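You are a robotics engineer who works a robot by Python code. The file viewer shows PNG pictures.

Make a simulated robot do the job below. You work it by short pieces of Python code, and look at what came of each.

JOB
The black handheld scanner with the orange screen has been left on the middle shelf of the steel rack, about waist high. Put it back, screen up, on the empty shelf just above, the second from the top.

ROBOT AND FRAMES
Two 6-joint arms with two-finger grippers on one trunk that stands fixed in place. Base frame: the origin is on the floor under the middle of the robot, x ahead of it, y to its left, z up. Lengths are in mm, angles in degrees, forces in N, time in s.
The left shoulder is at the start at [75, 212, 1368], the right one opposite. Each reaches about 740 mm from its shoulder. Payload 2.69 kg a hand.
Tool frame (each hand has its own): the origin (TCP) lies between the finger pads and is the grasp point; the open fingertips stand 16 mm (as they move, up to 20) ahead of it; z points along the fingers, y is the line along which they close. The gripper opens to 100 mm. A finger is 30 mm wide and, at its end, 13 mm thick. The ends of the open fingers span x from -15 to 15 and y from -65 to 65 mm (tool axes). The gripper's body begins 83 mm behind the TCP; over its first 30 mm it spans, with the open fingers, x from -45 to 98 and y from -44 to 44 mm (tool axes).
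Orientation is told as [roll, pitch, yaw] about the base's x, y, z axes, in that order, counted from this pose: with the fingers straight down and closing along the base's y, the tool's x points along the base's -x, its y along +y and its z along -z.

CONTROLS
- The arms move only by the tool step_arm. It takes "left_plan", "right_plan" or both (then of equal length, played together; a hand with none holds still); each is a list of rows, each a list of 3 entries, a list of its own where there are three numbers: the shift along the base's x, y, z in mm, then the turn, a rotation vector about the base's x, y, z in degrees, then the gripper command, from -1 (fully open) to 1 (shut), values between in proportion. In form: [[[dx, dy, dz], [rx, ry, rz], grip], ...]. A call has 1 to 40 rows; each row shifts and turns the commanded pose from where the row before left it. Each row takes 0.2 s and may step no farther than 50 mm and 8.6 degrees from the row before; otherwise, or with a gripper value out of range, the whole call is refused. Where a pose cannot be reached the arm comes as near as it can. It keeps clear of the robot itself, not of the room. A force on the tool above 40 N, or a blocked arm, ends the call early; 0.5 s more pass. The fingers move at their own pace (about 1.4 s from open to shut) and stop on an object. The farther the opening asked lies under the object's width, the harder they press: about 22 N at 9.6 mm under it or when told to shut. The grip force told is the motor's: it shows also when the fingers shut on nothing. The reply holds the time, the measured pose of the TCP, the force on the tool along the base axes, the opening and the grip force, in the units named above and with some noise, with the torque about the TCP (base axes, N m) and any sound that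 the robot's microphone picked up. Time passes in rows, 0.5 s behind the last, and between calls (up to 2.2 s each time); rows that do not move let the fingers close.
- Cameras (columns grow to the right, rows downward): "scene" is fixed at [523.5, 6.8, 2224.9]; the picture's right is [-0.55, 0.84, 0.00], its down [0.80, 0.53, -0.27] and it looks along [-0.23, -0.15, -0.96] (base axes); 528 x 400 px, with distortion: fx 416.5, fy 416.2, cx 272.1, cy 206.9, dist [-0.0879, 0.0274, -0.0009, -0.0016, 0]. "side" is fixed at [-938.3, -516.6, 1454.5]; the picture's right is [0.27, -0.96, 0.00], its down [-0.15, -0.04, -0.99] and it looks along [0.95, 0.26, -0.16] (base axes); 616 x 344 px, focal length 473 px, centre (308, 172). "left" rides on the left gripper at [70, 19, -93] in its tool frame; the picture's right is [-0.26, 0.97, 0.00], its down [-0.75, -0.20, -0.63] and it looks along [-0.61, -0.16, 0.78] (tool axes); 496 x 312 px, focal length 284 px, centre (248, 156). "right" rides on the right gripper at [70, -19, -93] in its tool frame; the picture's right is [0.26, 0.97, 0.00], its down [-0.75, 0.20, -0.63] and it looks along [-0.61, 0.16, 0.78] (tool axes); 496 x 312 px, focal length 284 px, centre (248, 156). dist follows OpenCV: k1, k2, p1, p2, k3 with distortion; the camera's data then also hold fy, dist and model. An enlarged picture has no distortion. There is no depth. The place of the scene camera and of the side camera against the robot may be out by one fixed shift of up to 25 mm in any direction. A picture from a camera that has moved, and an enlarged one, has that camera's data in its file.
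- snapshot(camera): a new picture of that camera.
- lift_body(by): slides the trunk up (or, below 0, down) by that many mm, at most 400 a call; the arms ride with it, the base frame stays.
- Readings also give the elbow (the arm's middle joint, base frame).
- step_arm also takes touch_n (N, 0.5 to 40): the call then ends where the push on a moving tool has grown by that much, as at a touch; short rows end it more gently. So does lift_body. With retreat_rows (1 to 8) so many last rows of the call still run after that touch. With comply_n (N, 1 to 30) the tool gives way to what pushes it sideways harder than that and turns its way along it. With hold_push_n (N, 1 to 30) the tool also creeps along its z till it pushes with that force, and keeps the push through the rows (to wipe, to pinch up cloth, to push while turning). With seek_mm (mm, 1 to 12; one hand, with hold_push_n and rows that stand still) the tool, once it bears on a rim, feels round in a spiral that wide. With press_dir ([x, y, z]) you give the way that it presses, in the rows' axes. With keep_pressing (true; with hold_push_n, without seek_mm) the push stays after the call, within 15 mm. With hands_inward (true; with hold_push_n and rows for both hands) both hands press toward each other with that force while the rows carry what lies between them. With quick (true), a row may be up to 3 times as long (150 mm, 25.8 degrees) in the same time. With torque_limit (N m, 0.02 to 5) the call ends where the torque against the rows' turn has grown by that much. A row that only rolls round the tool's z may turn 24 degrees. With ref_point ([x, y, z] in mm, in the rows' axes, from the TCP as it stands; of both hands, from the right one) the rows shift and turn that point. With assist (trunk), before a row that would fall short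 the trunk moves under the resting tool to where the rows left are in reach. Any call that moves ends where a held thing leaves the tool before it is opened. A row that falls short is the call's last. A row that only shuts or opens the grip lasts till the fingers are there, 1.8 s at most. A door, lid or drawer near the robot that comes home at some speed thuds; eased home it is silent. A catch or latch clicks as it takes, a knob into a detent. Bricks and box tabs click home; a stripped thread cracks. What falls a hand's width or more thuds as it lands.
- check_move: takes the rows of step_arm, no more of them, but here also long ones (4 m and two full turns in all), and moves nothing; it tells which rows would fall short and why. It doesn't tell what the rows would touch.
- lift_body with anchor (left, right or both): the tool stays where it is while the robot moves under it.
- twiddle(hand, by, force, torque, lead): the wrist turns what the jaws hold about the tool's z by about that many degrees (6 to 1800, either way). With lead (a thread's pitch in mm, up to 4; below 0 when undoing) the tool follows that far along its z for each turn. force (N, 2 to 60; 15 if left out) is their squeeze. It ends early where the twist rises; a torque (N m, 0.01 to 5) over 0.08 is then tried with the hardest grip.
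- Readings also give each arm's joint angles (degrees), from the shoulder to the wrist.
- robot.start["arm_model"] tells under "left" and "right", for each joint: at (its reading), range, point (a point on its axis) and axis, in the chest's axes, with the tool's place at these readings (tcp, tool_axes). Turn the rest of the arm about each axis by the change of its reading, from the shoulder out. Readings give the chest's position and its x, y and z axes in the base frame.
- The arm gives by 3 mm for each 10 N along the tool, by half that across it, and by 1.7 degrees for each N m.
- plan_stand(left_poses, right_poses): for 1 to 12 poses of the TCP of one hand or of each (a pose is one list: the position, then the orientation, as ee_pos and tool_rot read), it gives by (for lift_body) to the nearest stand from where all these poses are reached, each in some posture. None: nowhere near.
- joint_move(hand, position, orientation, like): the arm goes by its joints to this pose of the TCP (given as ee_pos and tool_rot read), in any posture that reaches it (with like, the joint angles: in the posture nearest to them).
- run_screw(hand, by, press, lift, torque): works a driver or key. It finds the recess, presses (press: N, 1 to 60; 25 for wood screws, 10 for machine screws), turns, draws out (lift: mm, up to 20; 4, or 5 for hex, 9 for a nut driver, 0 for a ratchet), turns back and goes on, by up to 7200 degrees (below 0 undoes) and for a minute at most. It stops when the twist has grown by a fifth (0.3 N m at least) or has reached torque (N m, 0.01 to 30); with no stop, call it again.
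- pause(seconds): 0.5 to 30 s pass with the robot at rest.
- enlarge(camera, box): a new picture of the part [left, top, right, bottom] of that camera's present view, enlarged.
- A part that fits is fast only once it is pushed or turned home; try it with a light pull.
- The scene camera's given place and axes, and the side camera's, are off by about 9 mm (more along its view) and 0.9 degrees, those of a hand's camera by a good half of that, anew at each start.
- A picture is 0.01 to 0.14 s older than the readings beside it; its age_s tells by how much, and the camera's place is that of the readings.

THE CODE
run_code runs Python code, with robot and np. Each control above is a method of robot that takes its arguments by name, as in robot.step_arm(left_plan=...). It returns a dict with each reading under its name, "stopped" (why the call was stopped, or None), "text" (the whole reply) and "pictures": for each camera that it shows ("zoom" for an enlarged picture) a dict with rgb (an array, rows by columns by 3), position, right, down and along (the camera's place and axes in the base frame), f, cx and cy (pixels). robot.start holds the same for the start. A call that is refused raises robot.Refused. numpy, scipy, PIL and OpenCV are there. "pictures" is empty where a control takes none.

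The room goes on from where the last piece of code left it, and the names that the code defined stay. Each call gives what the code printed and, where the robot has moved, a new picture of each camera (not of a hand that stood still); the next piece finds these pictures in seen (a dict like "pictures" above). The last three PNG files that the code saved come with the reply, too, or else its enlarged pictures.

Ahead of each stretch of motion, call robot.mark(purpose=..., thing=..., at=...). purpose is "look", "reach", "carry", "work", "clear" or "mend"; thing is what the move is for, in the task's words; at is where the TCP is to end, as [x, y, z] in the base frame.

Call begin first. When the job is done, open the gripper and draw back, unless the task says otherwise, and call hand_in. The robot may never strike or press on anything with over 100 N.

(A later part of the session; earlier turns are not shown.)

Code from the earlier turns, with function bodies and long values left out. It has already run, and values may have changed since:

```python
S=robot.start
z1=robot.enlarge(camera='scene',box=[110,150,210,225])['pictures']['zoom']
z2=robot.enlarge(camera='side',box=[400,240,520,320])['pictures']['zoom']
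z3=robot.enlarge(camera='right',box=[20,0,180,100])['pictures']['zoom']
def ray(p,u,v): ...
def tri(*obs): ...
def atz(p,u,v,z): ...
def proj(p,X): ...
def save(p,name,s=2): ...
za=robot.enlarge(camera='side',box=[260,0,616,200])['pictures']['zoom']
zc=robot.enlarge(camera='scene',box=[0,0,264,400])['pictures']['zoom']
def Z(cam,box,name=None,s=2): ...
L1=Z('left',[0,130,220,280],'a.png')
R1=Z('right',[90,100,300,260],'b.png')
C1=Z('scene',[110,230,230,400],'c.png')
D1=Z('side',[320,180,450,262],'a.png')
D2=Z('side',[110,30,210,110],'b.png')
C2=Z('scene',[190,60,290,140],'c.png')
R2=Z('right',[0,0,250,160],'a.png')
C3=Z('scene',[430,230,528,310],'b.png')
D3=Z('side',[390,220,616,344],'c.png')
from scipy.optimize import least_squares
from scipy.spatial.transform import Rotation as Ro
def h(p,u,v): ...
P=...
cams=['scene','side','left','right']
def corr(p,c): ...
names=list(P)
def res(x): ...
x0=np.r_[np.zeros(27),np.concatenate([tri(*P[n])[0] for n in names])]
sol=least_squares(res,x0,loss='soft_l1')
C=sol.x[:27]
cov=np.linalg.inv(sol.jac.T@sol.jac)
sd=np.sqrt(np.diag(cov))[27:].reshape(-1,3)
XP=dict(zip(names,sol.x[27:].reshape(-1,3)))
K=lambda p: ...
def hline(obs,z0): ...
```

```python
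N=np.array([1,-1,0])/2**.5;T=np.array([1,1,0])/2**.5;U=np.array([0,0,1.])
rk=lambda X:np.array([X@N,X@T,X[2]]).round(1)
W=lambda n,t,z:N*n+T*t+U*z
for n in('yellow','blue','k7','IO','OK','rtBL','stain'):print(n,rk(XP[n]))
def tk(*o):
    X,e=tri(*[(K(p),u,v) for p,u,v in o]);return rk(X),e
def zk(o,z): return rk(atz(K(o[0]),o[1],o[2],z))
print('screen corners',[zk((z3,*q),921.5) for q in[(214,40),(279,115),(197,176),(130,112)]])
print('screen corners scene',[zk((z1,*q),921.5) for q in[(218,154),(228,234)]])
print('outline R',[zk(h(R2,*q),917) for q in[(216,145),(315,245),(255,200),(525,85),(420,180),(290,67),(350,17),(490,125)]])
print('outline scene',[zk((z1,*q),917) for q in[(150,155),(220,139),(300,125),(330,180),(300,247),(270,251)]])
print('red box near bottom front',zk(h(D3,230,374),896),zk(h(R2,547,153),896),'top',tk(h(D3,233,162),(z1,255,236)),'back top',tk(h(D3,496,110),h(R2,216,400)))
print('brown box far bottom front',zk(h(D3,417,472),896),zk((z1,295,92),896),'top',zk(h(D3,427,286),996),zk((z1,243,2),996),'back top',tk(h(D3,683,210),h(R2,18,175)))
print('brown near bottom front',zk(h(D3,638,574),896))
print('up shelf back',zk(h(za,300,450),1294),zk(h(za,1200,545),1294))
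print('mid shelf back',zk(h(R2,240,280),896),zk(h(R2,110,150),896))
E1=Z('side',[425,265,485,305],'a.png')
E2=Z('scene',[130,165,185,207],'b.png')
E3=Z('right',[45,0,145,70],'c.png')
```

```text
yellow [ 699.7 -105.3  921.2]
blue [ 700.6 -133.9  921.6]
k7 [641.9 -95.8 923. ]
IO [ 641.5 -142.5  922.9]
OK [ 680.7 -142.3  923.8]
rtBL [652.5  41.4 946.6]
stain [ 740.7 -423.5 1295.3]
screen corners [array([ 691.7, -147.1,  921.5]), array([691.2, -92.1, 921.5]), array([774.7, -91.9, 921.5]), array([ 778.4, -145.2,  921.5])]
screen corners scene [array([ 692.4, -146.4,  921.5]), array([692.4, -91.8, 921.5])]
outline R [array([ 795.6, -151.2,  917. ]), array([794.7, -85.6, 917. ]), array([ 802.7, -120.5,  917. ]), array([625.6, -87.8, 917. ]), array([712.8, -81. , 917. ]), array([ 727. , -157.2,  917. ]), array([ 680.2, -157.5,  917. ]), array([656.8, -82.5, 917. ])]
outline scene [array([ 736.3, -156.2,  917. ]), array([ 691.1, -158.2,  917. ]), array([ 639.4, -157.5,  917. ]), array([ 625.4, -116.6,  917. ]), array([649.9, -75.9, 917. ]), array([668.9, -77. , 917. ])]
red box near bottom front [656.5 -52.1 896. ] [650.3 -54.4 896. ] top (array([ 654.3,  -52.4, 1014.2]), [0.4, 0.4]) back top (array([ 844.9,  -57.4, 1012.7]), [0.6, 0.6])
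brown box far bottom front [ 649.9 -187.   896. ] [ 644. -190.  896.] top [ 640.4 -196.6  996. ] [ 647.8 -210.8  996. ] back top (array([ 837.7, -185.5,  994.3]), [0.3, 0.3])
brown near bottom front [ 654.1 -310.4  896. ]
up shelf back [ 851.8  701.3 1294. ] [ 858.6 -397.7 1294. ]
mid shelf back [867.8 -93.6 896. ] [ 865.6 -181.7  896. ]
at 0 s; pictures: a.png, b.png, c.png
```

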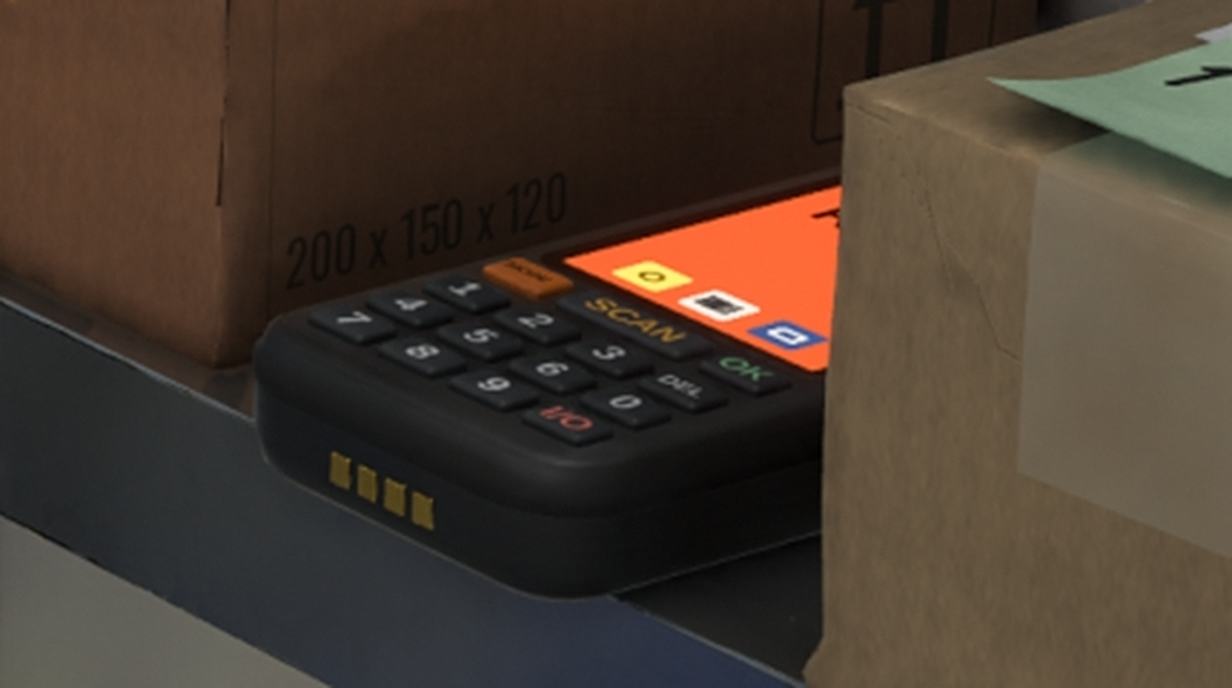

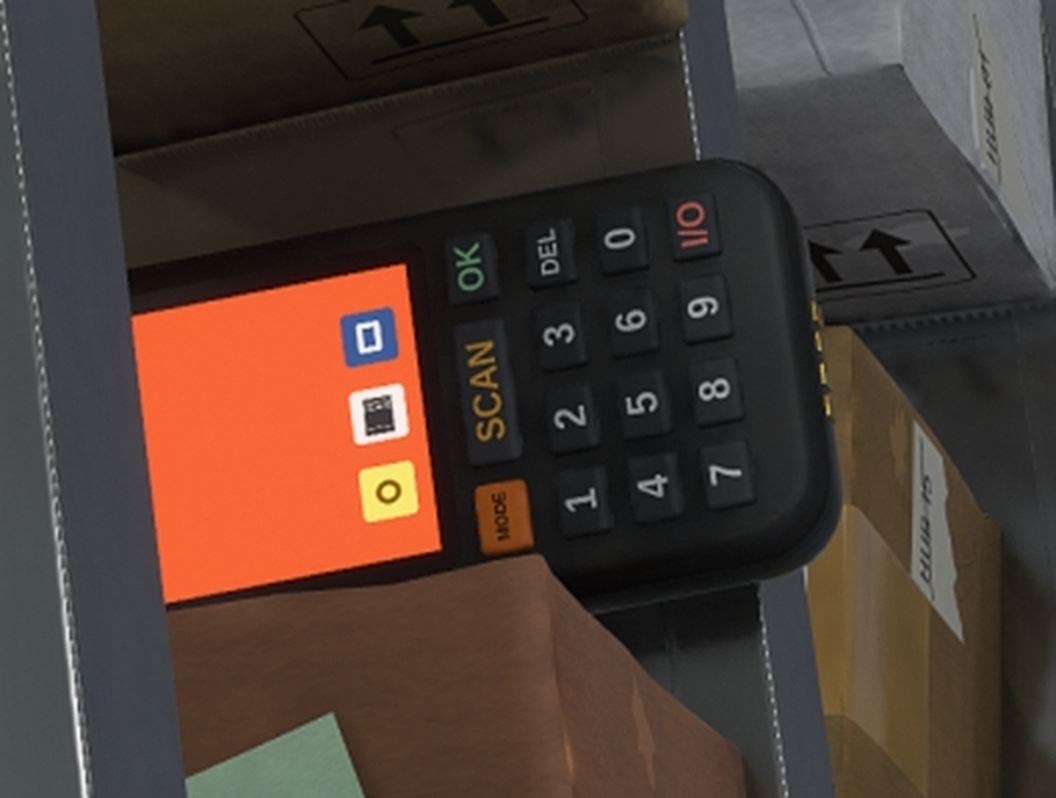

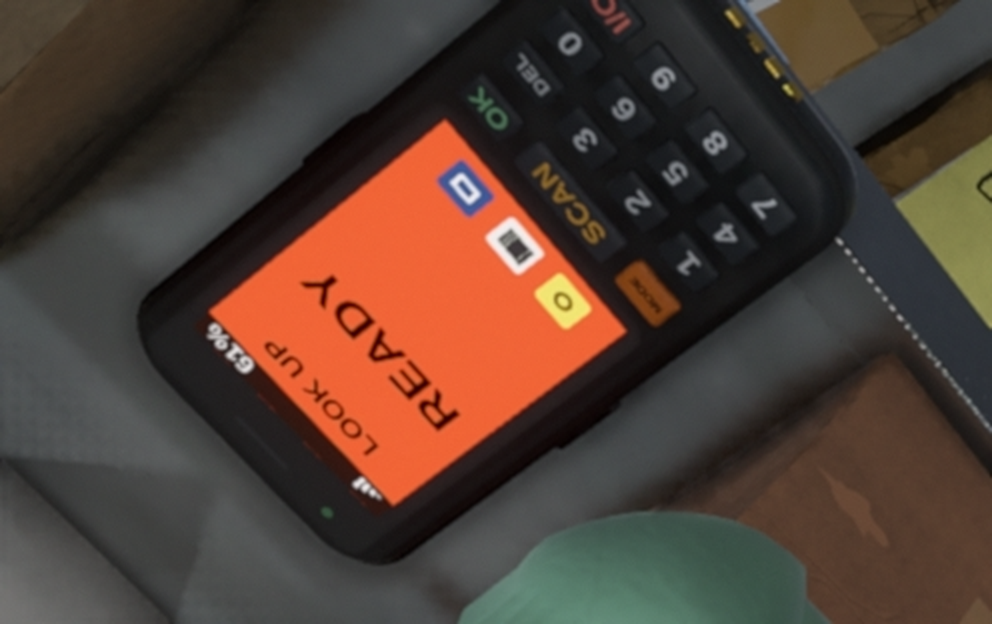

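```python
print('buttons',[zk(h(E3,*q),911) for q in[(303,160),(366,113),(560,449),(620,405)]])
def atx(p,u,v,x):
    o,d=ray(p,u,v);return (o+d*(x-o[0])/d[0])
L0=np.array(S['left_ee_pos'])
for n,q in dict(Rrear=(642,493),Rmid=(655,540),Rfront=(666,572),Rbump=(664,587),Rtip=(688,607),Rout=(706,585),Lrear=(414,495),Lfront=(402,565),pivR=(596,326),pivL=(428,330),Rin1=(655,487),Rin2=(632,410),Rout2=(670,430)).items():
    print(n,(atx(K(D2),q[0]/2,q[1]/2,L0[0]-15)-L0).round(1))
F1=Z('left',[40,110,200,260],'a.png');F2=Z('left',[300,50,460,200],'b.png');F3=Z('side',[145,72,180,106],'c.png')
```

```text
buttons [array([ 733.6, -157.8,  911. ]), array([ 712.6, -157.1,  911. ]), array([734.1, -80.5, 911. ]), array([712.7, -80.5, 911. ])]
Rrear [-15.  -47.8  21.3]
Rmid [-15.  -51.6   6.2]
Rfront [-15.  -54.9  -4.1]
Rbump [-15.  -53.8  -8.9]
Rtip [-15.  -62.3 -15.5]
Rout [-15.  -69.4  -8.5]
Lrear [-15.   38.1  22.1]
Lfront [-15.   44.6  -0.7]
pivR [-15.  -34.6  74.8]
pivL [-15.   28.4  75.2]
Rin1 [-15.  -52.8  23.2]
Rin2 [-15.  -46.   47.8]
Rout2 [-15.  -59.6  41.2]
at 0 s; pictures: a.png, b.png, c.png
```

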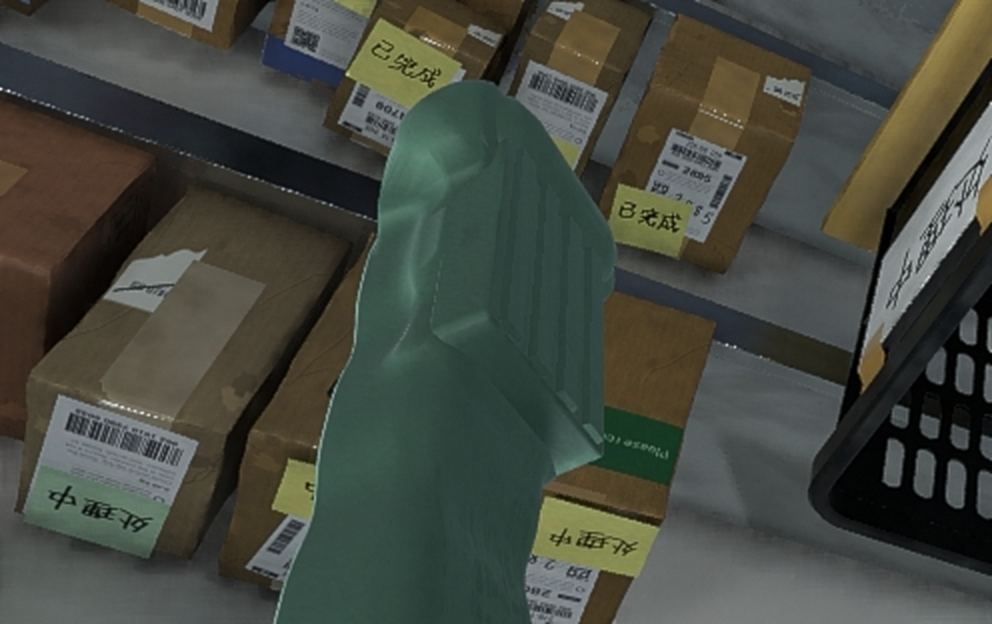

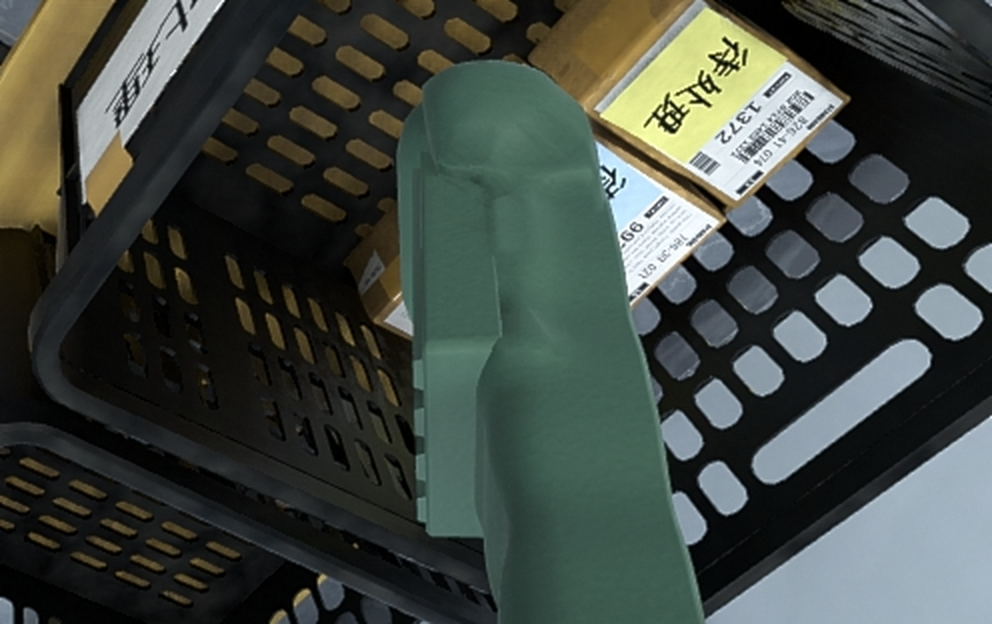

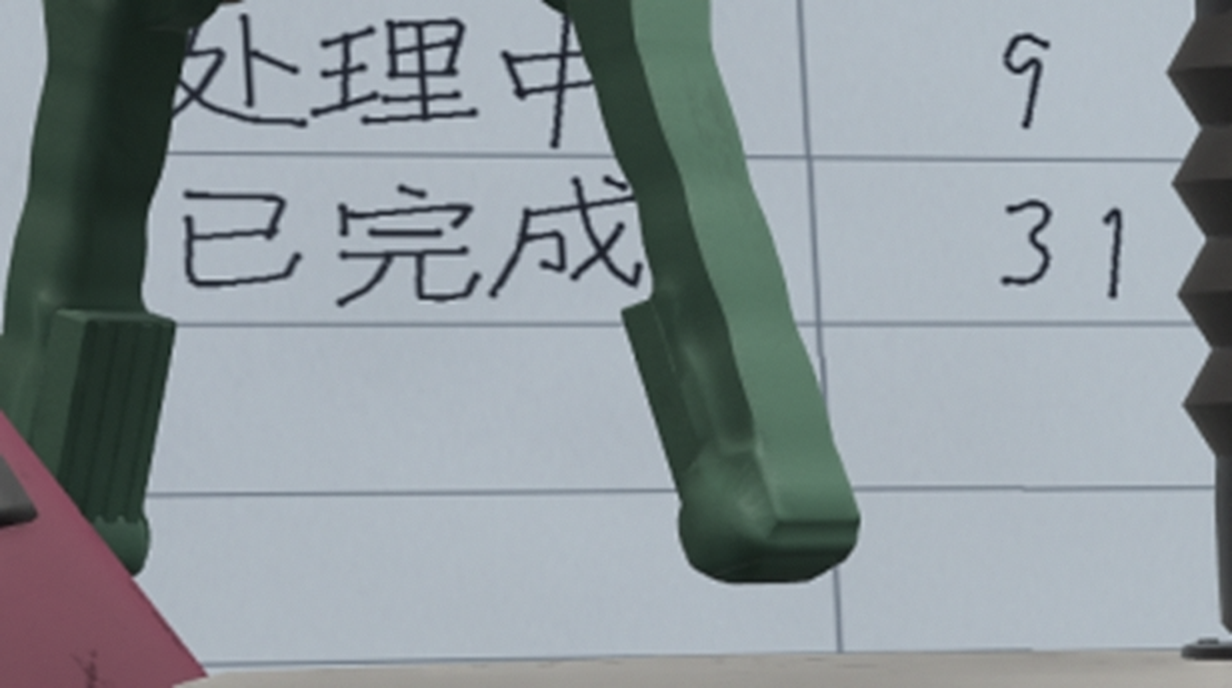

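```python
AM=S['arm_model']['right'];q0=np.array(AM['at']);rg=np.array(AM['range'])
def fk(q,ch=np.array(S['chest position'])):
    R=np.eye(3);t=np.zeros(3);pts=[]
    for i in range(7):
        p=np.array(AM['point'][i]);a=np.array(AM['axis'][i]);pts.append(R@p+t+ch)
        Ri=Ro.from_rotvec(a*np.radians(q[i]-q0[i])).as_matrix()
        t=R@(p-Ri@p)+t;R=R@Ri
    return R@np.array(AM['tcp'])+t+ch,R@np.array(AM['tool_axes']).T,np.array(pts)
R0=np.diag([-1.,1,-1])
def Rt(rpy): return Ro.from_euler('xyz',rpy,degrees=True).as_matrix()@R0
idx=[0,1,3,4,5,6]
def ik(p,R,qs,ch=np.array(S['chest position'])):
    def r(x):
        q=np.zeros(7);q[idx]=x;a,b,_=fk(q,ch);return np.r_[a-p,200*Ro.from_matrix(b@R.T).as_rotvec()]
    s=least_squares(r,np.array(qs)[idx]);q=np.zeros(7);q[idx]=s.x;return q,np.linalg.norm(s.fun)
from scipy.spatial.transform import Slerp
def follow(q,wps,n=10,ch=np.array(S['chest position'])):
    for p,R in wps:
        a,b,_=fk(q,ch);sl=Slerp([0,1],Ro.from_matrix([b,R]))
        for s in np.linspace(0,1,n+1)[1:]: q,e=ik(a+(p-a)*s,sl(s).as_matrix(),q,ch)
        pts=fk(q,ch)[2];print('  ',rk(p),q.round(0),round(e,1),'elbow',rk(pts[3]),'wrist',rk(pts[5]),'LIM' if ((q<rg[:,0])|(q>rg[:,1])).any() else '')
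    return q
print(rk(np.array(S['right_ee_pos'])))
for phi in(20,30,45,60):
    R=Rt([0,-phi,-45]);print(phi,R[:,2].round(2))
    follow(q0,[(W(520,-119,1150),R),(W(600,-119,980),R),(W(684,-119,921),R),(W(490,-119,1050),R),(W(490,-119,1200),R),(W(490,-119,1360),R),(W(720,-119,1320),R)])
```

```text
[ 379.3  -38.2 1455.6]
20 [ 0.24 -0.24 -0.94]
   [ 520. -119. 1150.] [ -26.  116.    0.  120. -104.   56.  -95.] 29.0 elbow [ 411.1 -261.2 1479.1] wrist [ 452.5  -81.8 1329.3] 
   [ 600. -119.  980.] [ -10.   64.    0.   88. -130.   65. -135.] 0.0 elbow [ 376.5 -289.4 1239.1] wrist [ 529.9 -119.1 1172.6] 
   [ 684. -119.  921.] [  10.   52.    0.   48. -132.   55. -163.] 0.0 elbow [ 409.7 -208.3 1199.5] wrist [ 613.9 -119.1 1113.6] 
   [ 490. -119. 1050.] [ -28.   88.    0.  123. -127.   63.  -99.] 0.0 elbow [ 382.4 -324.1 1358.5] wrist [ 419.9 -119.1 1242.6] 
   [ 490. -119. 1200.] [ -10.  115.    0.  129. -100.   74.  -90.] 48.2 elbow [ 407.4 -264.2 1483.3] wrist [ 417.4  -53.2 1375.1] 
   [ 490. -119. 1360.] [  35.  108.    0.  109.  -81.  118. -112.] 51.0 elbow [ 411.1 -267.9 1474.6] wrist [ 434.   -50.  1565.6] LIM
   [ 720. -119. 1320.] [  43.   85.    0.   57. -121.  105. -164.] 0.0 elbow [ 466.8 -216.7 1395.8] wrist [ 649.9 -119.1 1512.6] 
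30 [ 0.35 -0.35 -0.87]
   [ 520. -119. 1150.] [ -34.  129.    0.  132. -129.   50.  -60.] 21.7 elbow [ 415.7 -211.5 1520.4] wrist [ 409.6  -94.5 1312.5] 
   [ 600. -119.  980.] [ -96.  177.    0.  100. -188.   37.   35.] 0.0 elbow [ 4.4960e+02 -1.2000e+00  1.3663e+03] wrist [ 497.5 -119.1 1157.5] LIM
   [ 684. -119.  921.] [-116.  179.    0.   61. -207.   20.   61.] 0.0 elbow [ 438.7  -35.  1281.2] wrist [ 581.5 -119.1 1098.5] LIM
   [ 490. -119. 1050.] [ -82.  178.    0.  136. -180.   60.   29.] 0.0 elbow [ 437.6   22.4 1419.5] wrist [ 387.5 -119.1 1227.5] LIM
   [ 490. -119. 1200.] [ -20.  129.    0.  143. -119.   64.  -61.] 39.9 elbow [ 400.2 -221.6 1535.3] wrist [ 368.5  -71.9 1353. ] 
   [ 490. -119. 1360.] [  38.  109.    0.  121.  -85.  117. -102.] 55.1 elbow [ 408.2 -268.7 1479.2] wrist [ 389.8  -42.  1546.5] LIM
   [ 720. -119. 1320.] [ -24.  126.    0.   66.  -59.   54. -157.] 0.0 elbow [ 407.2 -228.3 1520.8] wrist [ 617.5 -119.1 1497.5] 
45 [ 0.5  -0.5  -0.71]
   [ 520. -119. 1150.] [ -39.  128.    0.  144. -154.   65.  -40.] 0.0 elbow [ 419.8 -214.8 1511.3] wrist [ 375.  -119.1 1295. ] LIM
   [ 600. -119.  980.] [ -19.   58.    0.  105. -166.   57. -111.] 0.0 elbow [ 334.8 -307.7 1217.8] wrist [ 455.1 -119.1 1125. ] LIM
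   [ 684. -119.  921.] [  -3.   49.    0.   69. -162.   38. -132.] 0.0 elbow [ 363.7 -242.9 1177. ] wrist [ 539.1 -119.1 1066. ] 
   [ 490. -119. 1050.] [ -33.   70.    0.  140. -170.   79.  -90.] 0.0 elbow [ 329.7 -345.  1281.9] wrist [ 345.1 -119.1 1195. ] LIM
   [ 490. -119. 1200.] [ -37.  149.    0.  156. -150.   69.  -18.] 13.0 elbow [ 405.7 -126.4 1563.8] wrist [ 336.1 -106.7 1334.5] LIM
   [ 490. -119. 1360.] [ 40. 112.   0. 139. -92. 114. -88.] 53.5 elbow [ 398.4 -272.4 1490.4] wrist [ 331.   -45.2 1500.2] 
   [ 720. -119. 1320.] [  -1.  112.    0.   81.  -98.   59. -135.] 9.5 elbow [ 407.8 -268.7 1476.5] wrist [ 583.  -109.  1467.5] 
60 [ 0.61 -0.61 -0.5 ]
   [ 520. -119. 1150.] [ -31.   94.    0.  151. -172.   90.  -68.] 0.0 elbow [ 388.9 -318.1 1383.5] wrist [ 342.5 -119.1 1252.5] LIM
   [ 600. -119.  980.] [ -22.   48.    0.  109. -193.   54. -103.] 0.0 elbow [ 295.  -302.5 1183.4] wrist [ 422.5 -119.1 1082.5] LIM
   [ 684. -119.  921.] [  -6.   43.    0.   75. -195.   33. -107.] 0.0 elbow [ 338.  -239.2 1155.2] wrist [ 506.5 -119.1 1023.5] LIM
   [ 490. -119. 1050.] [ -38.   50.    0.  142. -198.   75. -100.] 0.0 elbow [ 250.2 -346.7 1220.4] wrist [ 312.5 -119.1 1152.5] LIM
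   [ 490. -119. 1200.] [ -26.  111.    0.  162. -160.   98.  -52.] 0.0 elbow [ 410.  -275.1 1458.8] wrist [ 312.5 -119.1 1302.5] LIM
   [ 490. -119. 1360.] [  33.  123.    0.  156. -104.  104.  -70.] 42.3 elbow [ 364.  -276.  1528.4] wrist [ 294.6  -65.7 1443.1] LIM
   [ 720. -119. 1320.] [  -8.  118.    0.   95. -122.   52. -104.] 22.8 elbow [ 403.8 -258.8 1496.5] wrist [ 554.3  -90.7 1420.3]
at 0 s; pictures: none, as the robot has not moved
```

```python
rng=np.random.default_rng(0)
def allik(p,R,ch=np.array(S['chest position']),n=25):
    out=[]
    for k in range(n):
        q,e=ik(p,R,rng.uniform(rg[:,0],rg[:,1]),ch);q=(q+180)%360-180
        if e<0.5 and ((q>=rg[:,0]-.01)&(q<=rg[:,1]+.01)).all() and not any(np.abs(q-o).max()<2 for o in out): out.append(q.round(0))
    return out
import time;t0=time.time()
for phi in (15,30,40):
  for nm,p in(('grasp',W(684,-119,921)),('out',W(500,-119,950)),('pass',W(500,50,1280)),('place',W(720,50,1320)),('place2',W(720,-119,1320))):
    print(phi,nm,[o.astype(int).tolist() for o in allik(p,Rt([0,-phi,-45]),n=14)])
print(time.time()-t0)
```

```text
15 grasp [[14, 52, 0, 41, -129, 59, -168]]
15 out [[-21, 59, 0, 104, -136, 69, -125], [-22, 35, 0, 120, 21, -86, 56]]
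15 pass []
15 place [[71, 58, 0, 46, -154, 115, -160]]
15 place2 [[51, 82, 0, 50, -129, 110, -169]]
30 grasp [[2, 38, 0, 74, 18, -56, 44], [4, 52, 0, 59, -140, 47, -152]]
30 out [[-27, 23, 0, 120, -1, -73, 52], [-27, 54, 0, 115, -158, 65, -114]]
30 pass []
30 place [[59, 61, 0, 70, -149, 111, -150]]
30 place2 [[19, 95, 0, 98, 73, -90, 55], [27, 94, 0, 69, -109, 90, -153], [-24, 126, 0, 66, -59, 54, -157], [-14, 126, 0, 96, 99, -54, 57]]
40 grasp [[-1, 50, 0, 66, -153, 40, -139], [-2, 34, 0, 75, 4, -46, 52]]
40 out [[-30, 16, 0, 117, -15, -60, 53]]
40 pass []
40 place [[52, 62, 0, 82, -150, 107, -144]]
40 place2 []
3.3744447231292725
at 0 s; pictures: none, as the robot has not moved
```

```python
def marg(q): return np.min(np.minimum(q-rg[:,0],rg[:,1]-q)[idx])
for phi,yaw,n in((30,-45,510),(20,-45,510),(25,-20,515),(25,-70,515)):
    R=Rt([0,-phi,yaw]);print('phi',phi,'yaw',yaw)
    qb,_=ik(W(n,-119,950),R,[-27,54,0,115,-158,65,-114])
    for t in(-119,-50,0,50,100,150,200):
        q=qb.copy()
        for s in np.linspace(0,1,6): q,e=ik(W(n,-119+s*(t+119),950+100*s),R,q)
        row=[]
        for z in range(1050,1400,50):
            q,e=ik(W(n,t,z),R,q);row.append(f'{marg(q):4.0f}/{e:<3.0f}')
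            if z==1300:qq=q.round(0)
        print(t,' '.join(row),qq)
```

```text
phi 30 yaw -45
-119   17/0     13/0      8/21     8/42    12/56    15/61     3/57  [ 18. 112.   0. 125. -93. 100. -97.]
-50   16/0     12/0     11/0     12/0     14/9     19/12    13/9   [ 19. 111.   0. 125. -92.  92. -97.]
0    8/0      6/0      1/0     -2/0     -6/0    -12/0    -21/0   [  42.   78.    0.  125. -107.  127.  -98.]
50   -3/0     -4/0    -12/0    -18/0    -23/0    -28/0    -34/0   [  51.   58.    0.  122. -124.  143. -105.]
100  -15/0     -8/0    -17/0    -24/0    -30/0    -35/0    -39/0   [  56.   44.    0.  118. -143.  150. -116.]
150  -25/0    -21/0    -17/0    -25/0    -32/0    -36/0    -40/0   [  59.   33.    0.  114. -163.  151. -128.]
200  -32/0    -30/0    -28/0    -24/0    -29/0    -33/0    -37/0   [  62.   23.    0.  107. -180.  148. -137.]
phi 20 yaw -45
-119   26/0     23/5     21/30    22/47    26/56    12/58     2/51  [  17.  110.    0.  112.  -86.  103. -111.]
-50   24/0     21/0     19/0     21/1     23/9     21/10    11/4   [  19.  109.    0.  116.  -84.   94. -106.]
0   12/0      7/0      4/0      1/0     -4/0    -12/0    -22/0   [  42.   77.    0.  116. -101.  127. -102.]
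50    4/0     -3/0     -9/0    -15/0    -20/0    -26/0    -32/0   [  52.   59.    0.  113. -116.  141. -104.]
100   -0/0     -9/0    -16/0    -22/0    -28/0    -32/0    -37/0   [  57.   46.    0.  109. -132.  147. -111.]
150  -10/0    -10/0    -18/0    -24/0    -30/0    -34/0    -38/0   [  61.   36.    0.  103. -149.  149. -120.]
200  -17/0    -14/0    -16/0    -22/0    -28/0    -32/0    -35/0   [  65.   28.    0.   96. -163.  147. -127.]
phi 25 yaw -20
-119   27/0     11/19    12/50    19/71    25/82    17/83     6/76  [  17.  109.    0.  111.  -85.   98. -135.]
-50   24/0     21/0     19/7     20/25    23/35    27/36    16/30  [  18.  109.    0.  116.  -85.   88. -129.]
0   24/0     20/0     19/0     19/0     22/0     26/1     28/0   [  18.  109.    0.  118.  -85.   81. -127.]
50   19/0     15/0     10/0      6/0      1/0     -6/0    -14/0   [  44.   71.    0.  117. -106.  121. -124.]
100   10/0      6/0     -1/0     -7/0    -12/0    -18/0    -23/0   [  52.   55.    0.  113. -120.  133. -128.]
150    0/0      2/0     -6/0    -12/0    -18/0    -22/0    -27/0   [  57.   43.    0.  108. -136.  137. -135.]
200   -8/0     -4/0     -6/0    -13/0    -18/0    -23/0    -26/0   [  61.   33.    0.  102. -150.  138. -142.]
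phi 25 yaw -70
-119   23/0     20/0     20/4     20/21    23/31    10/34    -0/29  [ 16. 111.   0. 116. -90. 105. -84.]
-50    6/0      2/0     -0/0     -2/0     -6/0    -13/0    -24/0   [  36.   86.    0.  118. -101.  128.  -81.]
0   -3/0    -10/0    -16/0    -21/0    -26/0    -32/0    -39/0   [  49.   64.    0.  116. -118.  147.  -84.]
50   -7/0    -16/0    -24/0    -30/0    -35/0    -40/0    -45/0   [  55.   51.    0.  113. -137.  155.  -93.]
100  -19/0    -18/0    -26/0    -33/0    -39/0    -44/0    -48/0   [  59.   40.    0.  109. -158.  159. -106.]
150  -27/0    -25/0    -25/0    -32/0    -38/0    -43/0    -46/0   [  63.   30.    0.  104. -177.  158. -117.]
200  -33/0    -32/0    -30/0    -28/0    -33/0    -37/0    -40/0   [  67.   22.    0.   95. -189.  152. -121.]
at 0 s; pictures: none, as the robot has not moved
```

```python
PHI=30;RG=Rt([0,-PHI,-45])
pre=W(600,-119,995)
qpre,e=ik(pre,RG,[-10,55,0,90,-150,55,-130]);print(qpre.round(1),e,pre)
for s in np.linspace(0,1,13):
    q=q0+(qpre-q0)*s;p,R,pts=fk(q)
    print(round(s,2),'tcp',rk(p),'wrist',rk(pts[5]),'elbow',rk(pts[3]),'rpy',Ro.from_matrix(R@R0).as_euler('xyz',degrees=True).round(0))
def rows_from(poses,p,R,grips):
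    rows=[]
    for (pp,RR),g in zip(poses,grips):
        rows.append([[float(v) for v in pp-p],[float(v) for v in np.degrees(Ro.from_matrix(RR@R.T).as_rotvec())],float(g)]);p,R=pp,RR
    return rows
ss=np.linspace(0,1,25)[1:]
poses=[fk(q0+(qpre-q0)*s)[:2] for s in ss]
rows=rows_from(poses,np.array(S['right_ee_pos']),Rt(S['right_tool_rot']),[-0.76]*len(ss))
print(robot.check_move(right_plan=rows)['text'])
```

```text
[ -14.7   66.2    0.    98.3 -140.2   60.9 -122.9] 7.035423308028472e-11 [ 340.11836175 -508.40977567  995.        ]
0.0 tcp [ 379.2  -37.8 1454.7] wrist [ 379.2  -37.8 1659.7] elbow [ 308.8 -254.9 1585.8] rpy [ 0. -0. -0.]
0.08 tcp [ 420.8  -37.2 1426.4] wrist [ 411.7  -39.4 1631.2] elbow [ 336.4 -257.4 1568.1] rpy [-1. -2. -4.]
0.17 tcp [ 459.7  -37.6 1394.7] wrist [ 441.4  -41.8 1598.8] elbow [ 361.  -260.2 1546.8] rpy [-2. -5. -8.]
0.25 tcp [ 495.3  -39.2 1359.9] wrist [ 467.7  -45.2 1563. ] elbow [ 382.  -263.4 1522.2] rpy [ -3.  -7. -12.]
0.33 tcp [ 527.   -42.1 1322.6] wrist [ 490.3  -49.7 1524.1] elbow [ 399.  -267.1 1494.9] rpy [ -3. -10. -16.]
0.42 tcp [ 554.4  -46.5 1283.1] wrist [ 508.6  -55.3 1482.7] elbow [ 411.7 -271.2 1465.5] rpy [ -3. -13. -20.]
0.5 tcp [ 577.1  -52.6 1242.1] wrist [ 522.2  -62.  1439.4] elbow [ 419.7 -275.8 1434.5] rpy [ -3. -15. -24.]
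0.58 tcp [ 594.7  -60.4 1200. ] wrist [ 531.   -69.7 1394.6] elbow [ 423.  -280.7 1402.5] rpy [ -3. -18. -27.]
0.67 tcp [ 606.9  -69.8 1157.4] wrist [ 534.6  -78.4 1349.1] elbow [ 421.3 -285.9 1370.3] rpy [ -3. -21. -31.]
0.75 tcp [ 613.6  -80.6 1115.1] wrist [ 533.1  -87.9 1303.5] elbow [ 414.8 -291.1 1338.5] rpy [ -2. -23. -35.]
0.83 tcp [ 614.6  -92.6 1073.5] wrist [ 526.3  -98.  1258.4] elbow [ 403.6 -296.1 1307.6] rpy [ -1. -26. -38.]
0.92 tcp [ 610.1 -105.5 1033.3] wrist [ 514.4 -108.5 1214.6] elbow [ 387.8 -300.7 1278.3] rpy [ -1. -28. -42.]
1.0 tcp [ 600. -119.  995.] wrist [ 497.5 -119.1 1172.5] elbow [ 367.9 -304.5 1251.1] rpy [  0. -30. -45.]
every row is in reach
at 0 s; pictures: scene, side
```

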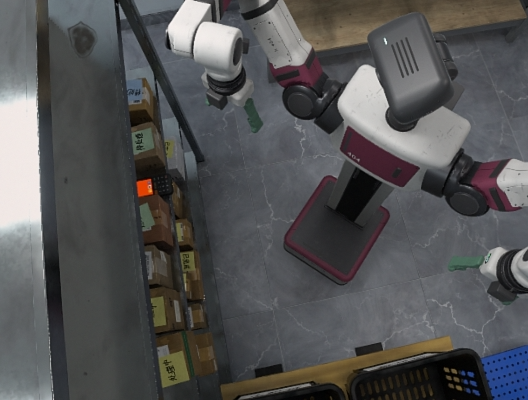

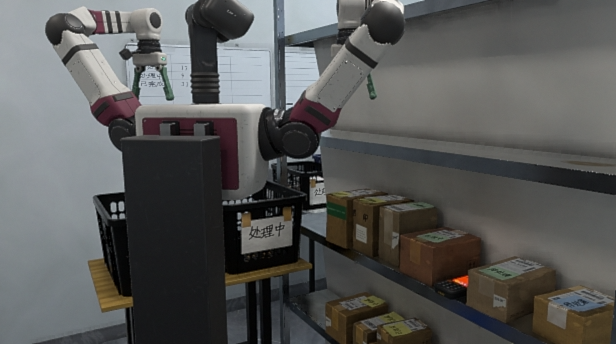

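```python
def shifted(p,o):
    q=K(p);q['position']=q['position']-np.array(o);return q
a=shifted(C2,S['right_ee_pos']);b=shifted(C3,S['left_ee_pos'])
for n,(u,v) in dict(top_my=((197,328),(712,592)),top_py=((325,408),(885,700))).items():
    print(n,tri(h(a,*u),h(b,*v)))
for z in (90,100,110,120,130):print(z,atz(a,174,250,z),atz(b,302,304,z))
# hand hull in tool frame
HP=[(x,y,z) for x in(-15,15) for y in(-65,65) for z in(20,-20)]+[(x,y,z) for x in(-45,45) for y in(-50,50) for z in(-80,-150)]+[(-80,y,z) for y in(-25,25) for z in(-95,-150)]+[(100,y,z) for y in(-45,10) for z in(-83,-135)]+[(x,y,z) for x in(-50,50) for y in(-60,60) for z in(-170,-250)]
HP=np.array(HP,float)
def boxd(P,lo,hi): return np.linalg.norm(np.maximum(0,np.maximum(np.array(lo)-P,P-np.array(hi))),axis=1).min()
def clear(p,R,pts=HP):
    Q=(pts@R.T+p);Q=np.c_[Q@N,Q@T,Q[:,2]]
    return boxd(Q,(646,-700,1254),(900,900,1296)),boxd(Q,(646,-700,1660),(900,900,1702)),min(boxd(Q,(646,-54,896),(850,100,1020)),boxd(Q,(642,-320,896),(850,-187,1000)))
pre=W(595,-119,990);qpre,e=ik(pre,RG,qpre)
def qpath(s): return q0+(qpre-q0)*s+np.array([0,0,0,14,0,0,0])*np.sin(np.pi*s**1.5)
for s in np.linspace(0,1,17):
    q=qpath(s);p,R,pts=fk(q)
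    print(round(s,2),'tcp',rk(p),'wrist',rk(pts[5]),'rpy',Ro.from_matrix(R@R0).as_euler('xyz',degrees=True).round(0),np.round(clear(p,R)))
def ease(n): 
    u=np.linspace(0,1,n+1)[1:];return 0.35*u+0.65*(3*u**2-2*u**3)
ss=ease(22)
poses=[fk(qpath(s))[:2] for s in ss]
rows=rows_from(poses,np.array(S['right_ee_pos']),Rt(S['right_tool_rot']),[-0.8]*len(ss))
print(max(np.linalg.norm(r[0]) for r in rows),max(np.linalg.norm(r[1]) for r in rows))
print(robot.check_move(right_plan=rows)['text'])
```

```text
top_my (array([ 43.3, -14.8, 114.2]), [1.0, 1.0])
top_py (array([ 44.2,  14.4, 115.6]), [1.1, 1.1])
90 [48.1 17.6 90. ] [ 45.7 -18.4  90. ]
100 [ 52.   21.9 100. ] [ 49.1 -22.2 100. ]
110 [ 55.8  26.2 110. ] [ 52.6 -26.1 110. ]
120 [ 59.7  30.5 120. ] [ 56. -30. 120.]
130 [ 63.5  34.8 130. ] [ 59.5 -33.8 130. ]
0.0 tcp [ 379.2  -37.8 1454.7] wrist [ 379.2  -37.8 1659.7] rpy [ 0. -0. -0.] [252. 189. 465.]
0.06 tcp [ 408.7  -38.  1431.2] wrist [ 402.5  -37.7 1636.1] rpy [-1. -1. -3.] [216. 168. 434.]
0.12 tcp [ 434.5  -38.8 1404.4] wrist [ 422.4  -37.3 1609. ] rpy [-3. -2. -5.] [182. 150. 401.]
0.19 tcp [ 456.7  -39.7 1375.4] wrist [ 438.8  -37.2 1579.6] rpy [-4. -3. -6.] [150. 138. 368.]
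0.25 tcp [ 475.4  -40.2 1345.1] wrist [ 451.6  -37.4 1548.7] rpy [-5. -5. -7.] [123. 137. 334.]
0.31 tcp [ 490.9  -40.1 1314.3] wrist [ 461.   -38.3 1517.1] rpy [-5. -6. -8.] [102. 146. 302.]
0.38 tcp [ 503.5  -39.1 1283.6] wrist [ 467.5  -39.9 1485.4] rpy [-6. -8. -9.] [ 90. 162. 270.]
0.44 tcp [ 513.8  -37.3 1253.6] wrist [ 471.6  -42.3 1454.2] rpy [ -6. -11. -10.] [ 80. 183. 239.]
0.5 tcp [ 522.8  -35.  1224.8] wrist [ 474.2  -45.4 1423.6] rpy [ -5. -13. -11.] [ 79. 207. 209.]
0.56 tcp [ 531.3  -32.7 1197.1] wrist [ 476.1  -49.2 1393.9] rpy [ -4. -16. -13.] [ 64. 233. 180.]
0.62 tcp [ 540.1  -31.3 1170.5] wrist [ 478.1  -53.9 1364.5] rpy [ -3. -19. -15.] [ 57. 259. 153.]
0.69 tcp [ 550.1  -32.3 1144.2] wrist [ 480.8  -59.6 1335.2] rpy [ -2. -21. -19.] [ 50. 286. 126.]
0.75 tcp [ 561.4  -37.2 1117.5] wrist [ 484.3  -66.7 1305.2] rpy [ -0. -24. -23.] [ 46. 314. 101.]
0.81 tcp [ 573.4  -47.5 1089.3] wrist [ 488.5  -75.7 1273.8] rpy [  1. -26. -28.] [ 57. 345.  82.]
0.88 tcp [ 584.6  -64.6 1058.8] wrist [ 492.3  -87.3 1240.4] rpy [  1. -28. -34.] [ 60. 377.  60.]
0.94 tcp [ 592.7  -88.7 1025.5] wrist [ 494.2 -101.8 1204.9] rpy [  1. -29. -40.] [ 79. 412.  37.]
1.0 tcp [ 595. -119.  990.] wrist [ 492.5 -119.1 1167.5] rpy [  0. -30. -45.] [110. 449.  24.]
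30.580960841978776 4.344926750583898
every row is in reach
at 0 s; pictures: scene, side
```

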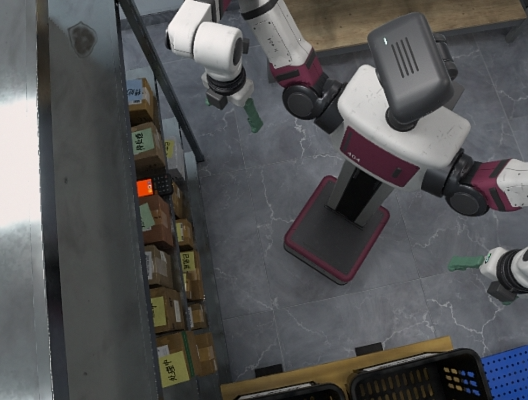

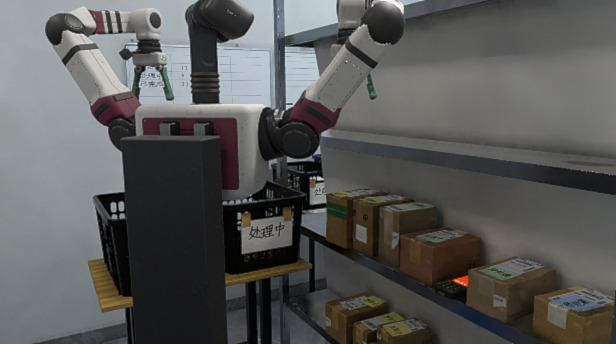

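```python
from scipy.interpolate import PchipInterpolator
def spline(wp,n,e=True):
    wp=np.array(wp,float);d=np.r_[0,np.cumsum(np.linalg.norm(np.diff(wp[:,:3],axis=0),axis=1))];f=PchipInterpolator(d/d[-1],wp)
    return [(W(*v[:3]),Rt([0,-v[3],v[4]])) for v in f(ease(n) if e else np.linspace(0,1,n+1)[1:])]
G=W(684,-119,921)
SC=np.array([RG.T@(W(n,t,z)-G) for n in(625,700,750,801) for t in(-157,-81) for z in(896,923)])
wp=[(684,-119,921,30,-45),(672,-119,950,30,-45),(610,-119,1020,30,-45),(550,-108,1080,29,-45),(510,-60,1165,27,-41),(498,-18,1255,26,-37),(503,-10,1335,27,-37),(555,-15,1372,29,-40),(660,-32,1360,30,-45),(715,-40,1335,30,-45)]
q,e=ik(G,RG,[4,52,0,59,-140,47,-152])
cp=spline(wp,26)
for p,R in cp:
    q,e=ik(p,R,q);print(rk(p),q.round(0),round(e,1),round(marg(q)),np.round(clear(p,R,SC)),np.round(clear(p,R)))
al=poses[1::2]+[(G,RG)]+cp
print(robot.check_move(right_plan=rows_from(al,np.array(S['right_ee_pos']),Rt(S['right_tool_rot']),[-0.8]*len(al)))['text'])
```

```text
[ 680.  -119.   932.4] [   2.   53.    0.   63. -140.   49. -149.] 0.0 23 [320. 726.  27.] [ 93. 488.   0.]
[ 673.7 -119.   946.8] [  -0.   55.    0.   69. -139.   52. -146.] 0.0 25 [305. 711.  27.] [ 85. 475.   0.]
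[ 663.9 -119.   962.7] [  -3.   58.    0.   75. -139.   55. -141.] 0.0 25 [289. 695.  27.] [ 81. 460.   0.]
[ 649.6 -119.   979.9] [  -6.   61.    0.   82. -138.   57. -136.] 0.0 26 [272. 678.  27.] [ 85. 445.   0.]
[ 631.5 -119.   998.5] [ -10.   66.    0.   90. -137.   60. -130.] 0.0 27 [254. 660.  27.] [ 88. 431.   0.]
[ 611.4 -119.  1018.5] [ -14.   71.    0.   98. -136.   61. -123.] 0.0 28 [233. 639.  27.] [ 77. 417.  12.]
[ 589.2 -117.4 1039.8] [ -18.   77.    0.  106. -134.   62. -114.] 0.0 30 [212. 618.  25.] [ 76. 403.  35.]
[ 565.1 -112.7 1061.9] [ -21.   84.    0.  114. -132.   63. -105.] 0.0 30 [191. 597.  26.] [ 88. 390.  66.]
[ 545.7 -105.9 1086.6] [ -23.   93.    0.  120. -128.   63.  -97.] 0.0 24 [168. 574.  42.] [ 89. 375.  96.]
[ 529.5  -91.7 1114. ] [ -22.  102.    0.  125. -123.   62.  -90.] 0.0 19 [142. 548.  65.] [ 92. 356. 127.]
[ 516.2  -72.5 1143.5] [ -18.  109.    0.  129. -117.   62.  -88.] 0.0 15 [114. 520.  95.] [101. 336. 158.]
[ 508.   -54.8 1174.6] [ -16.  119.    0.  130. -109.   57.  -87.] 0.0 14 [ 86. 490. 126.] [108. 313. 188.]
[ 502.   -36.3 1207.3] [  -9.  121.    0.  130. -100.   59.  -92.] 0.0 14 [ 57. 459. 157.] [116. 290. 215.]
[ 498.4  -21.3 1241.2] [ -3. 125.   0. 128. -91.  60. -98.] 0.0 16 [ 33. 426. 190.] [119. 267. 242.]
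[ 498.4  -14.7 1277.6] [   5.  125.    0.  125.  -84.   67. -103.] 0.0 19 [ 27. 389. 226.] [117. 245. 273.]
[ 500.7  -10.8 1315.7] [  11.  127.    0.  121.  -78.   71. -109.] 0.0 20 [ 26. 350. 265.] [114. 222. 306.]
[ 507.6  -10.3 1344.8] [  14.  129.    0.  117.  -74.   73. -113.] 0.0 18 [ 26. 319. 295.] [114. 197. 329.]
[ 537.9  -13.2 1367.8] [  11.  132.    0.  108.  -72.   72. -120.] 0.0 15 [ 44. 293. 320.] [100. 162. 341.]
[ 568.5  -16.8 1371.7] [   5.  133.    0.  102.  -70.   69. -124.] 0.0 14 [ 49. 287. 325.] [ 82. 142. 337.]
[ 598.3  -21.5 1369.4] [  -1.  135.    0.   95.  -68.   65. -128.] 0.0 12 [ 48. 289. 324.] [ 67. 131. 329.]
[ 626.7  -26.5 1365.8] [  -8.  137.    0.   88.  -64.   61. -133.] 0.0 10 [ 45. 292. 321.] [ 50. 113. 322.]
[ 652.   -30.7 1361.5] [ -15.  138.    0.   82.  -60.   58. -138.] 0.0 9 [ 41. 296. 317.] [ 41.  95. 317.]
[ 673.   -34.  1356.4] [ -21.  140.    0.   77.  -55.   55. -143.] 0.0 7 [ 35. 302. 311.] [ 36.  83. 312.]
[ 690.6  -36.5 1348.7] [ -26.  141.    0.   73.  -50.   53. -147.] 0.0 6 [ 28. 309. 304.] [ 28.  79. 304.]
[ 704.6  -38.5 1341.1] [ -31.  141.    0.   69.  -46.   51. -151.] 0.0 6 [ 20. 317. 296.] [ 20.  81. 296.]
[ 715.  -40. 1335.] [ -35.  142.    0.   66.  -42.   49. -154.] 0.0 5 [ 14. 323. 290.] [ 14.  84. 290.]
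right hand would fall short: row 29, 30, 31, 32, 33 (row 29: joint 5 at its end (1 is at the shoulder); short by 11.0 mm and 0.0 degrees; another posture of the arm reaches the last pose; with assist the robot looks for a place from which the rows are in reach)
at 0 s; pictures: scene, side
```

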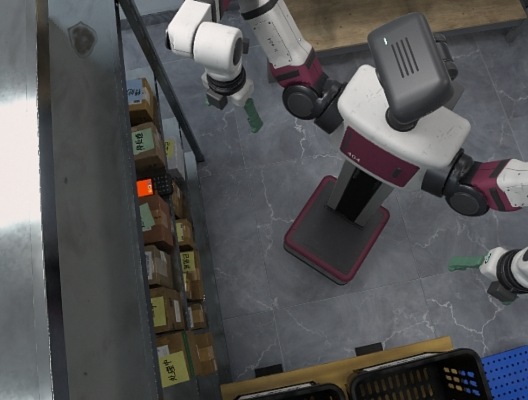

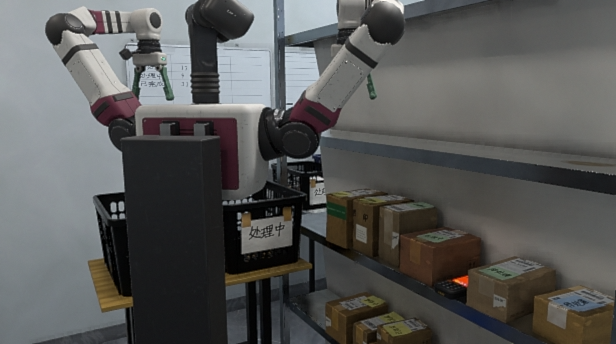

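```python
def sdf(Q,lo,hi):
    d=np.maximum(np.array(lo)-Q,Q-np.array(hi));return np.linalg.norm(np.maximum(d,0),axis=1)+np.minimum(d.max(axis=1),0)
from scipy.interpolate import CubicSpline
def plan_carry(qa,qb,SC,ch=np.array(S['chest position'])):
    mids=[[-14,71,0,98,-136,61,-123],[-20,90,0,122,-128,66,-97],[10,92,0,128,-105,95,-92],[30,98,0,122,-92,108,-100],[33,96,0,100,-100,106,-122]]
    x0=np.array(mids,float)[:,idx].ravel();kn=np.linspace(0,1,7);us=np.linspace(0,1,33)
    def mk(x):
        Qm=np.zeros((5,7));Qm[:,idx]=x.reshape(5,6);return CubicSpline(kn,np.vstack([qa,Qm,qb]),bc_type='natural')
    def r(x):
        qs=mk(x)(us);out=[];ps=[];rv=[]
        for u,q in zip(us,qs):
            p,R,_=fk(q,ch);ps.append(p);rv.append(np.degrees(Ro.from_matrix(R@RG.T).as_rotvec()))
            Q=SC@R.T+p;Q=np.c_[Q@N,Q@T,Q[:,2]]
            out.append(3*max(0,min(32,15+(1-u)*150)-sdf(Q,(646,-700,1254),(900,900,1296)).min()))
            out.append(3*max(0,27-min(sdf(Q,(646,-54,796),(850,100,1020)).min(),sdf(Q,(642,-320,796),(850,-185,1000)).min())))
            w=np.clip((1080-p[2])/60,0,1);out+=[2*w*(p@T-(fk(qa,ch)[0]@T))]+list(3*w*rv[-1])
            out+=[5*max(0,q[1]-98),5*max(0,q[5]-109),5*max(0,q[3]-136)]
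        ps=np.array(ps);rv=np.array(rv)
        return np.r_[out,0.25*np.diff(ps,axis=0).ravel(),1.0*np.diff(ps,2,axis=0).ravel(),0.35*rv.ravel(),1.0*np.diff(qs,axis=0).ravel()]
    s=least_squares(r,x0,max_nfev=25);return mk(s.x)
qa,_=ik(W(680,-119,940),RG,[4,52,0,59,-140,47,-152]);qb,_=ik(W(718,-100,1337),RG,[35,88,0,69,-117,96,-152]);print(qb.round())
t0=time.time();f=plan_carry(qa,qb,SC);print(time.time()-t0)
cp=[]
for u in ease(26):
    q=f(u);p,R,_=fk(q);cp.append((p,R));print(rk(p),Ro.from_matrix(R@R0).as_euler('xyz',degrees=True).round(0),q.round(0),np.round(clear(p,R,SC)),np.round(clear(p,R)))
al=poses[1::2]+[(G,RG)]+cp
print(robot.check_move(right_plan=rows_from(al,np.array(S['right_ee_pos']),Rt(S['right_tool_rot']),[-0.8]*len(al)))['text'])
```

```text
[  37.   90.    0.   70. -116.   97. -153.]
5.904235363006592
[ 679.8 -119.5  949. ] [  0. -30. -45.] [   1.   56.    0.   67. -139.   52. -147.] [303. 709.  27.] [ 80. 472.   0.]
[ 678.8 -119.8  960.7] [  0. -30. -45.] [  -0.   57.    0.   70. -138.   53. -145.] [291. 697.  28.] [ 72. 460.   1.]
[ 676.7 -119.8  974.9] [  0. -30. -45.] [  -1.   60.    0.   73. -137.   55. -143.] [277. 683.  28.] [ 64. 447.   1.]
[ 673.  -119.6  991.5] [  0. -30. -45.] [  -2.   62.    0.   77. -135.   57. -141.] [260. 666.  28.] [ 59. 431.   1.]
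[ 667.5 -119.  1010.5] [ -0. -30. -45.] [  -4.   66.    0.   81. -134.   60. -138.] [241. 647.  27.] [ 60. 412.   0.]
[ 660.  -118.4 1032.1] [ -1. -30. -45.] [  -5.   70.    0.   86. -131.   62. -134.] [219. 625.  27.] [ 52. 391.   0.]
[ 650.1 -117.2 1056.5] [ -2. -29. -45.] [  -6.   75.    0.   91. -129.   65. -130.] [195. 601.  28.] [ 27. 367.  10.]
[ 636.5 -113.1 1082.3] [ -3. -28. -45.] [  -7.   80.    0.   96. -125.   69. -125.] [169. 575.  40.] [ 10. 342.  37.]
[ 618.1 -104.1 1108.5] [ -4. -27. -45.] [  -7.   85.    0.  102. -121.   73. -120.] [143. 548.  57.] [ 23. 318.  68.]
[ 594.1  -89.5 1134.7] [ -4. -24. -45.] [  -5.   89.    0.  107. -116.   78. -115.] [121. 524.  76.] [ 17. 296. 103.]
[ 565.7  -71.3 1162.4] [ -3. -22. -46.] [  -1.   92.    0.  112. -110.   84. -110.] [ 98. 500.  99.] [ 40. 276. 138.]
[ 537.3  -53.8 1193.4] [ -3. -20. -45.] [   6.   94.    0.  117. -104.   90. -106.] [ 77. 475. 126.] [ 66. 258. 179.]
[ 513.7  -39.3 1228. ] [ -2. -20. -43.] [  14.   95.    0.  122.  -99.   96. -103.] [ 46. 445. 163.] [101. 246. 222.]
[ 497.9  -28.5 1264.7] [ -2. -22. -41.] [  22.   96.    0.  125.  -94.  101. -101.] [ 30. 409. 207.] [123. 241. 264.]
[ 491.   -21.7 1299. ] [ -0. -26. -40.] [  30.   97.    0.  127.  -92.  105. -100.] [ 35. 369. 249.] [127. 241. 298.]
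[ 494.1  -18.3 1327.4] [  0. -29. -39.] [  36.   98.    0.  126.  -91.  107. -102.] [ 32. 334. 283.] [124. 223. 320.]
[ 508.9  -18.6 1346.9] [  1. -31. -40.] [  39.   98.    0.  121.  -92.  109. -106.] [ 32. 309. 304.] [115. 203. 330.]
[ 534.2  -23.  1357.3] [  1. -31. -41.] [  39.   98.    0.  115.  -95.  109. -112.] [ 38. 298. 314.] [ 98. 178. 332.]
[ 565.2  -31.7 1360.4] [  0. -30. -42.] [  38.   97.    0.  107.  -98.  109. -118.] [ 39. 297. 316.] [ 77. 155. 328.]
[ 597.2  -43.2 1359.2] [  0. -29. -44.] [  36.   96.    0.  100. -102.  108. -125.] [ 37. 300. 313.] [ 58. 139. 319.]
[ 626.8  -54.5 1356.8] [  0. -29. -44.] [  36.   95.    0.   93. -105.  106. -132.] [ 34. 301. 310.] [ 42. 114. 313.]
[ 652.9  -65.2 1353.8] [  0. -29. -45.] [  36.   94.    0.   86. -108.  104. -137.] [ 31. 304. 307.] [ 33.  95. 309.]
[ 675.2  -75.4 1350.1] [  1. -29. -45.] [  36.   93.    0.   81. -111.  102. -142.] [ 28. 308. 304.] [ 29.  84. 306.]
[ 693.5  -84.8 1345.7] [  1. -30. -45.] [  36.   91.    0.   76. -113.  100. -147.] [ 24. 312. 300.] [ 24.  79. 301.]
[ 707.8  -93.2 1341.2] [  0. -30. -45.] [  36.   90.    0.   72. -115.   99. -150.] [ 20. 317. 296.] [ 20.  79. 297.]
[ 718. -100. 1337.] [  0. -30. -45.] [  37.   90.    0.   70. -116.   97. -153.] [ 16. 321. 292.] [ 16.  82. 292.]
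every row is in reach
at 0 s; pictures: scene, side
```

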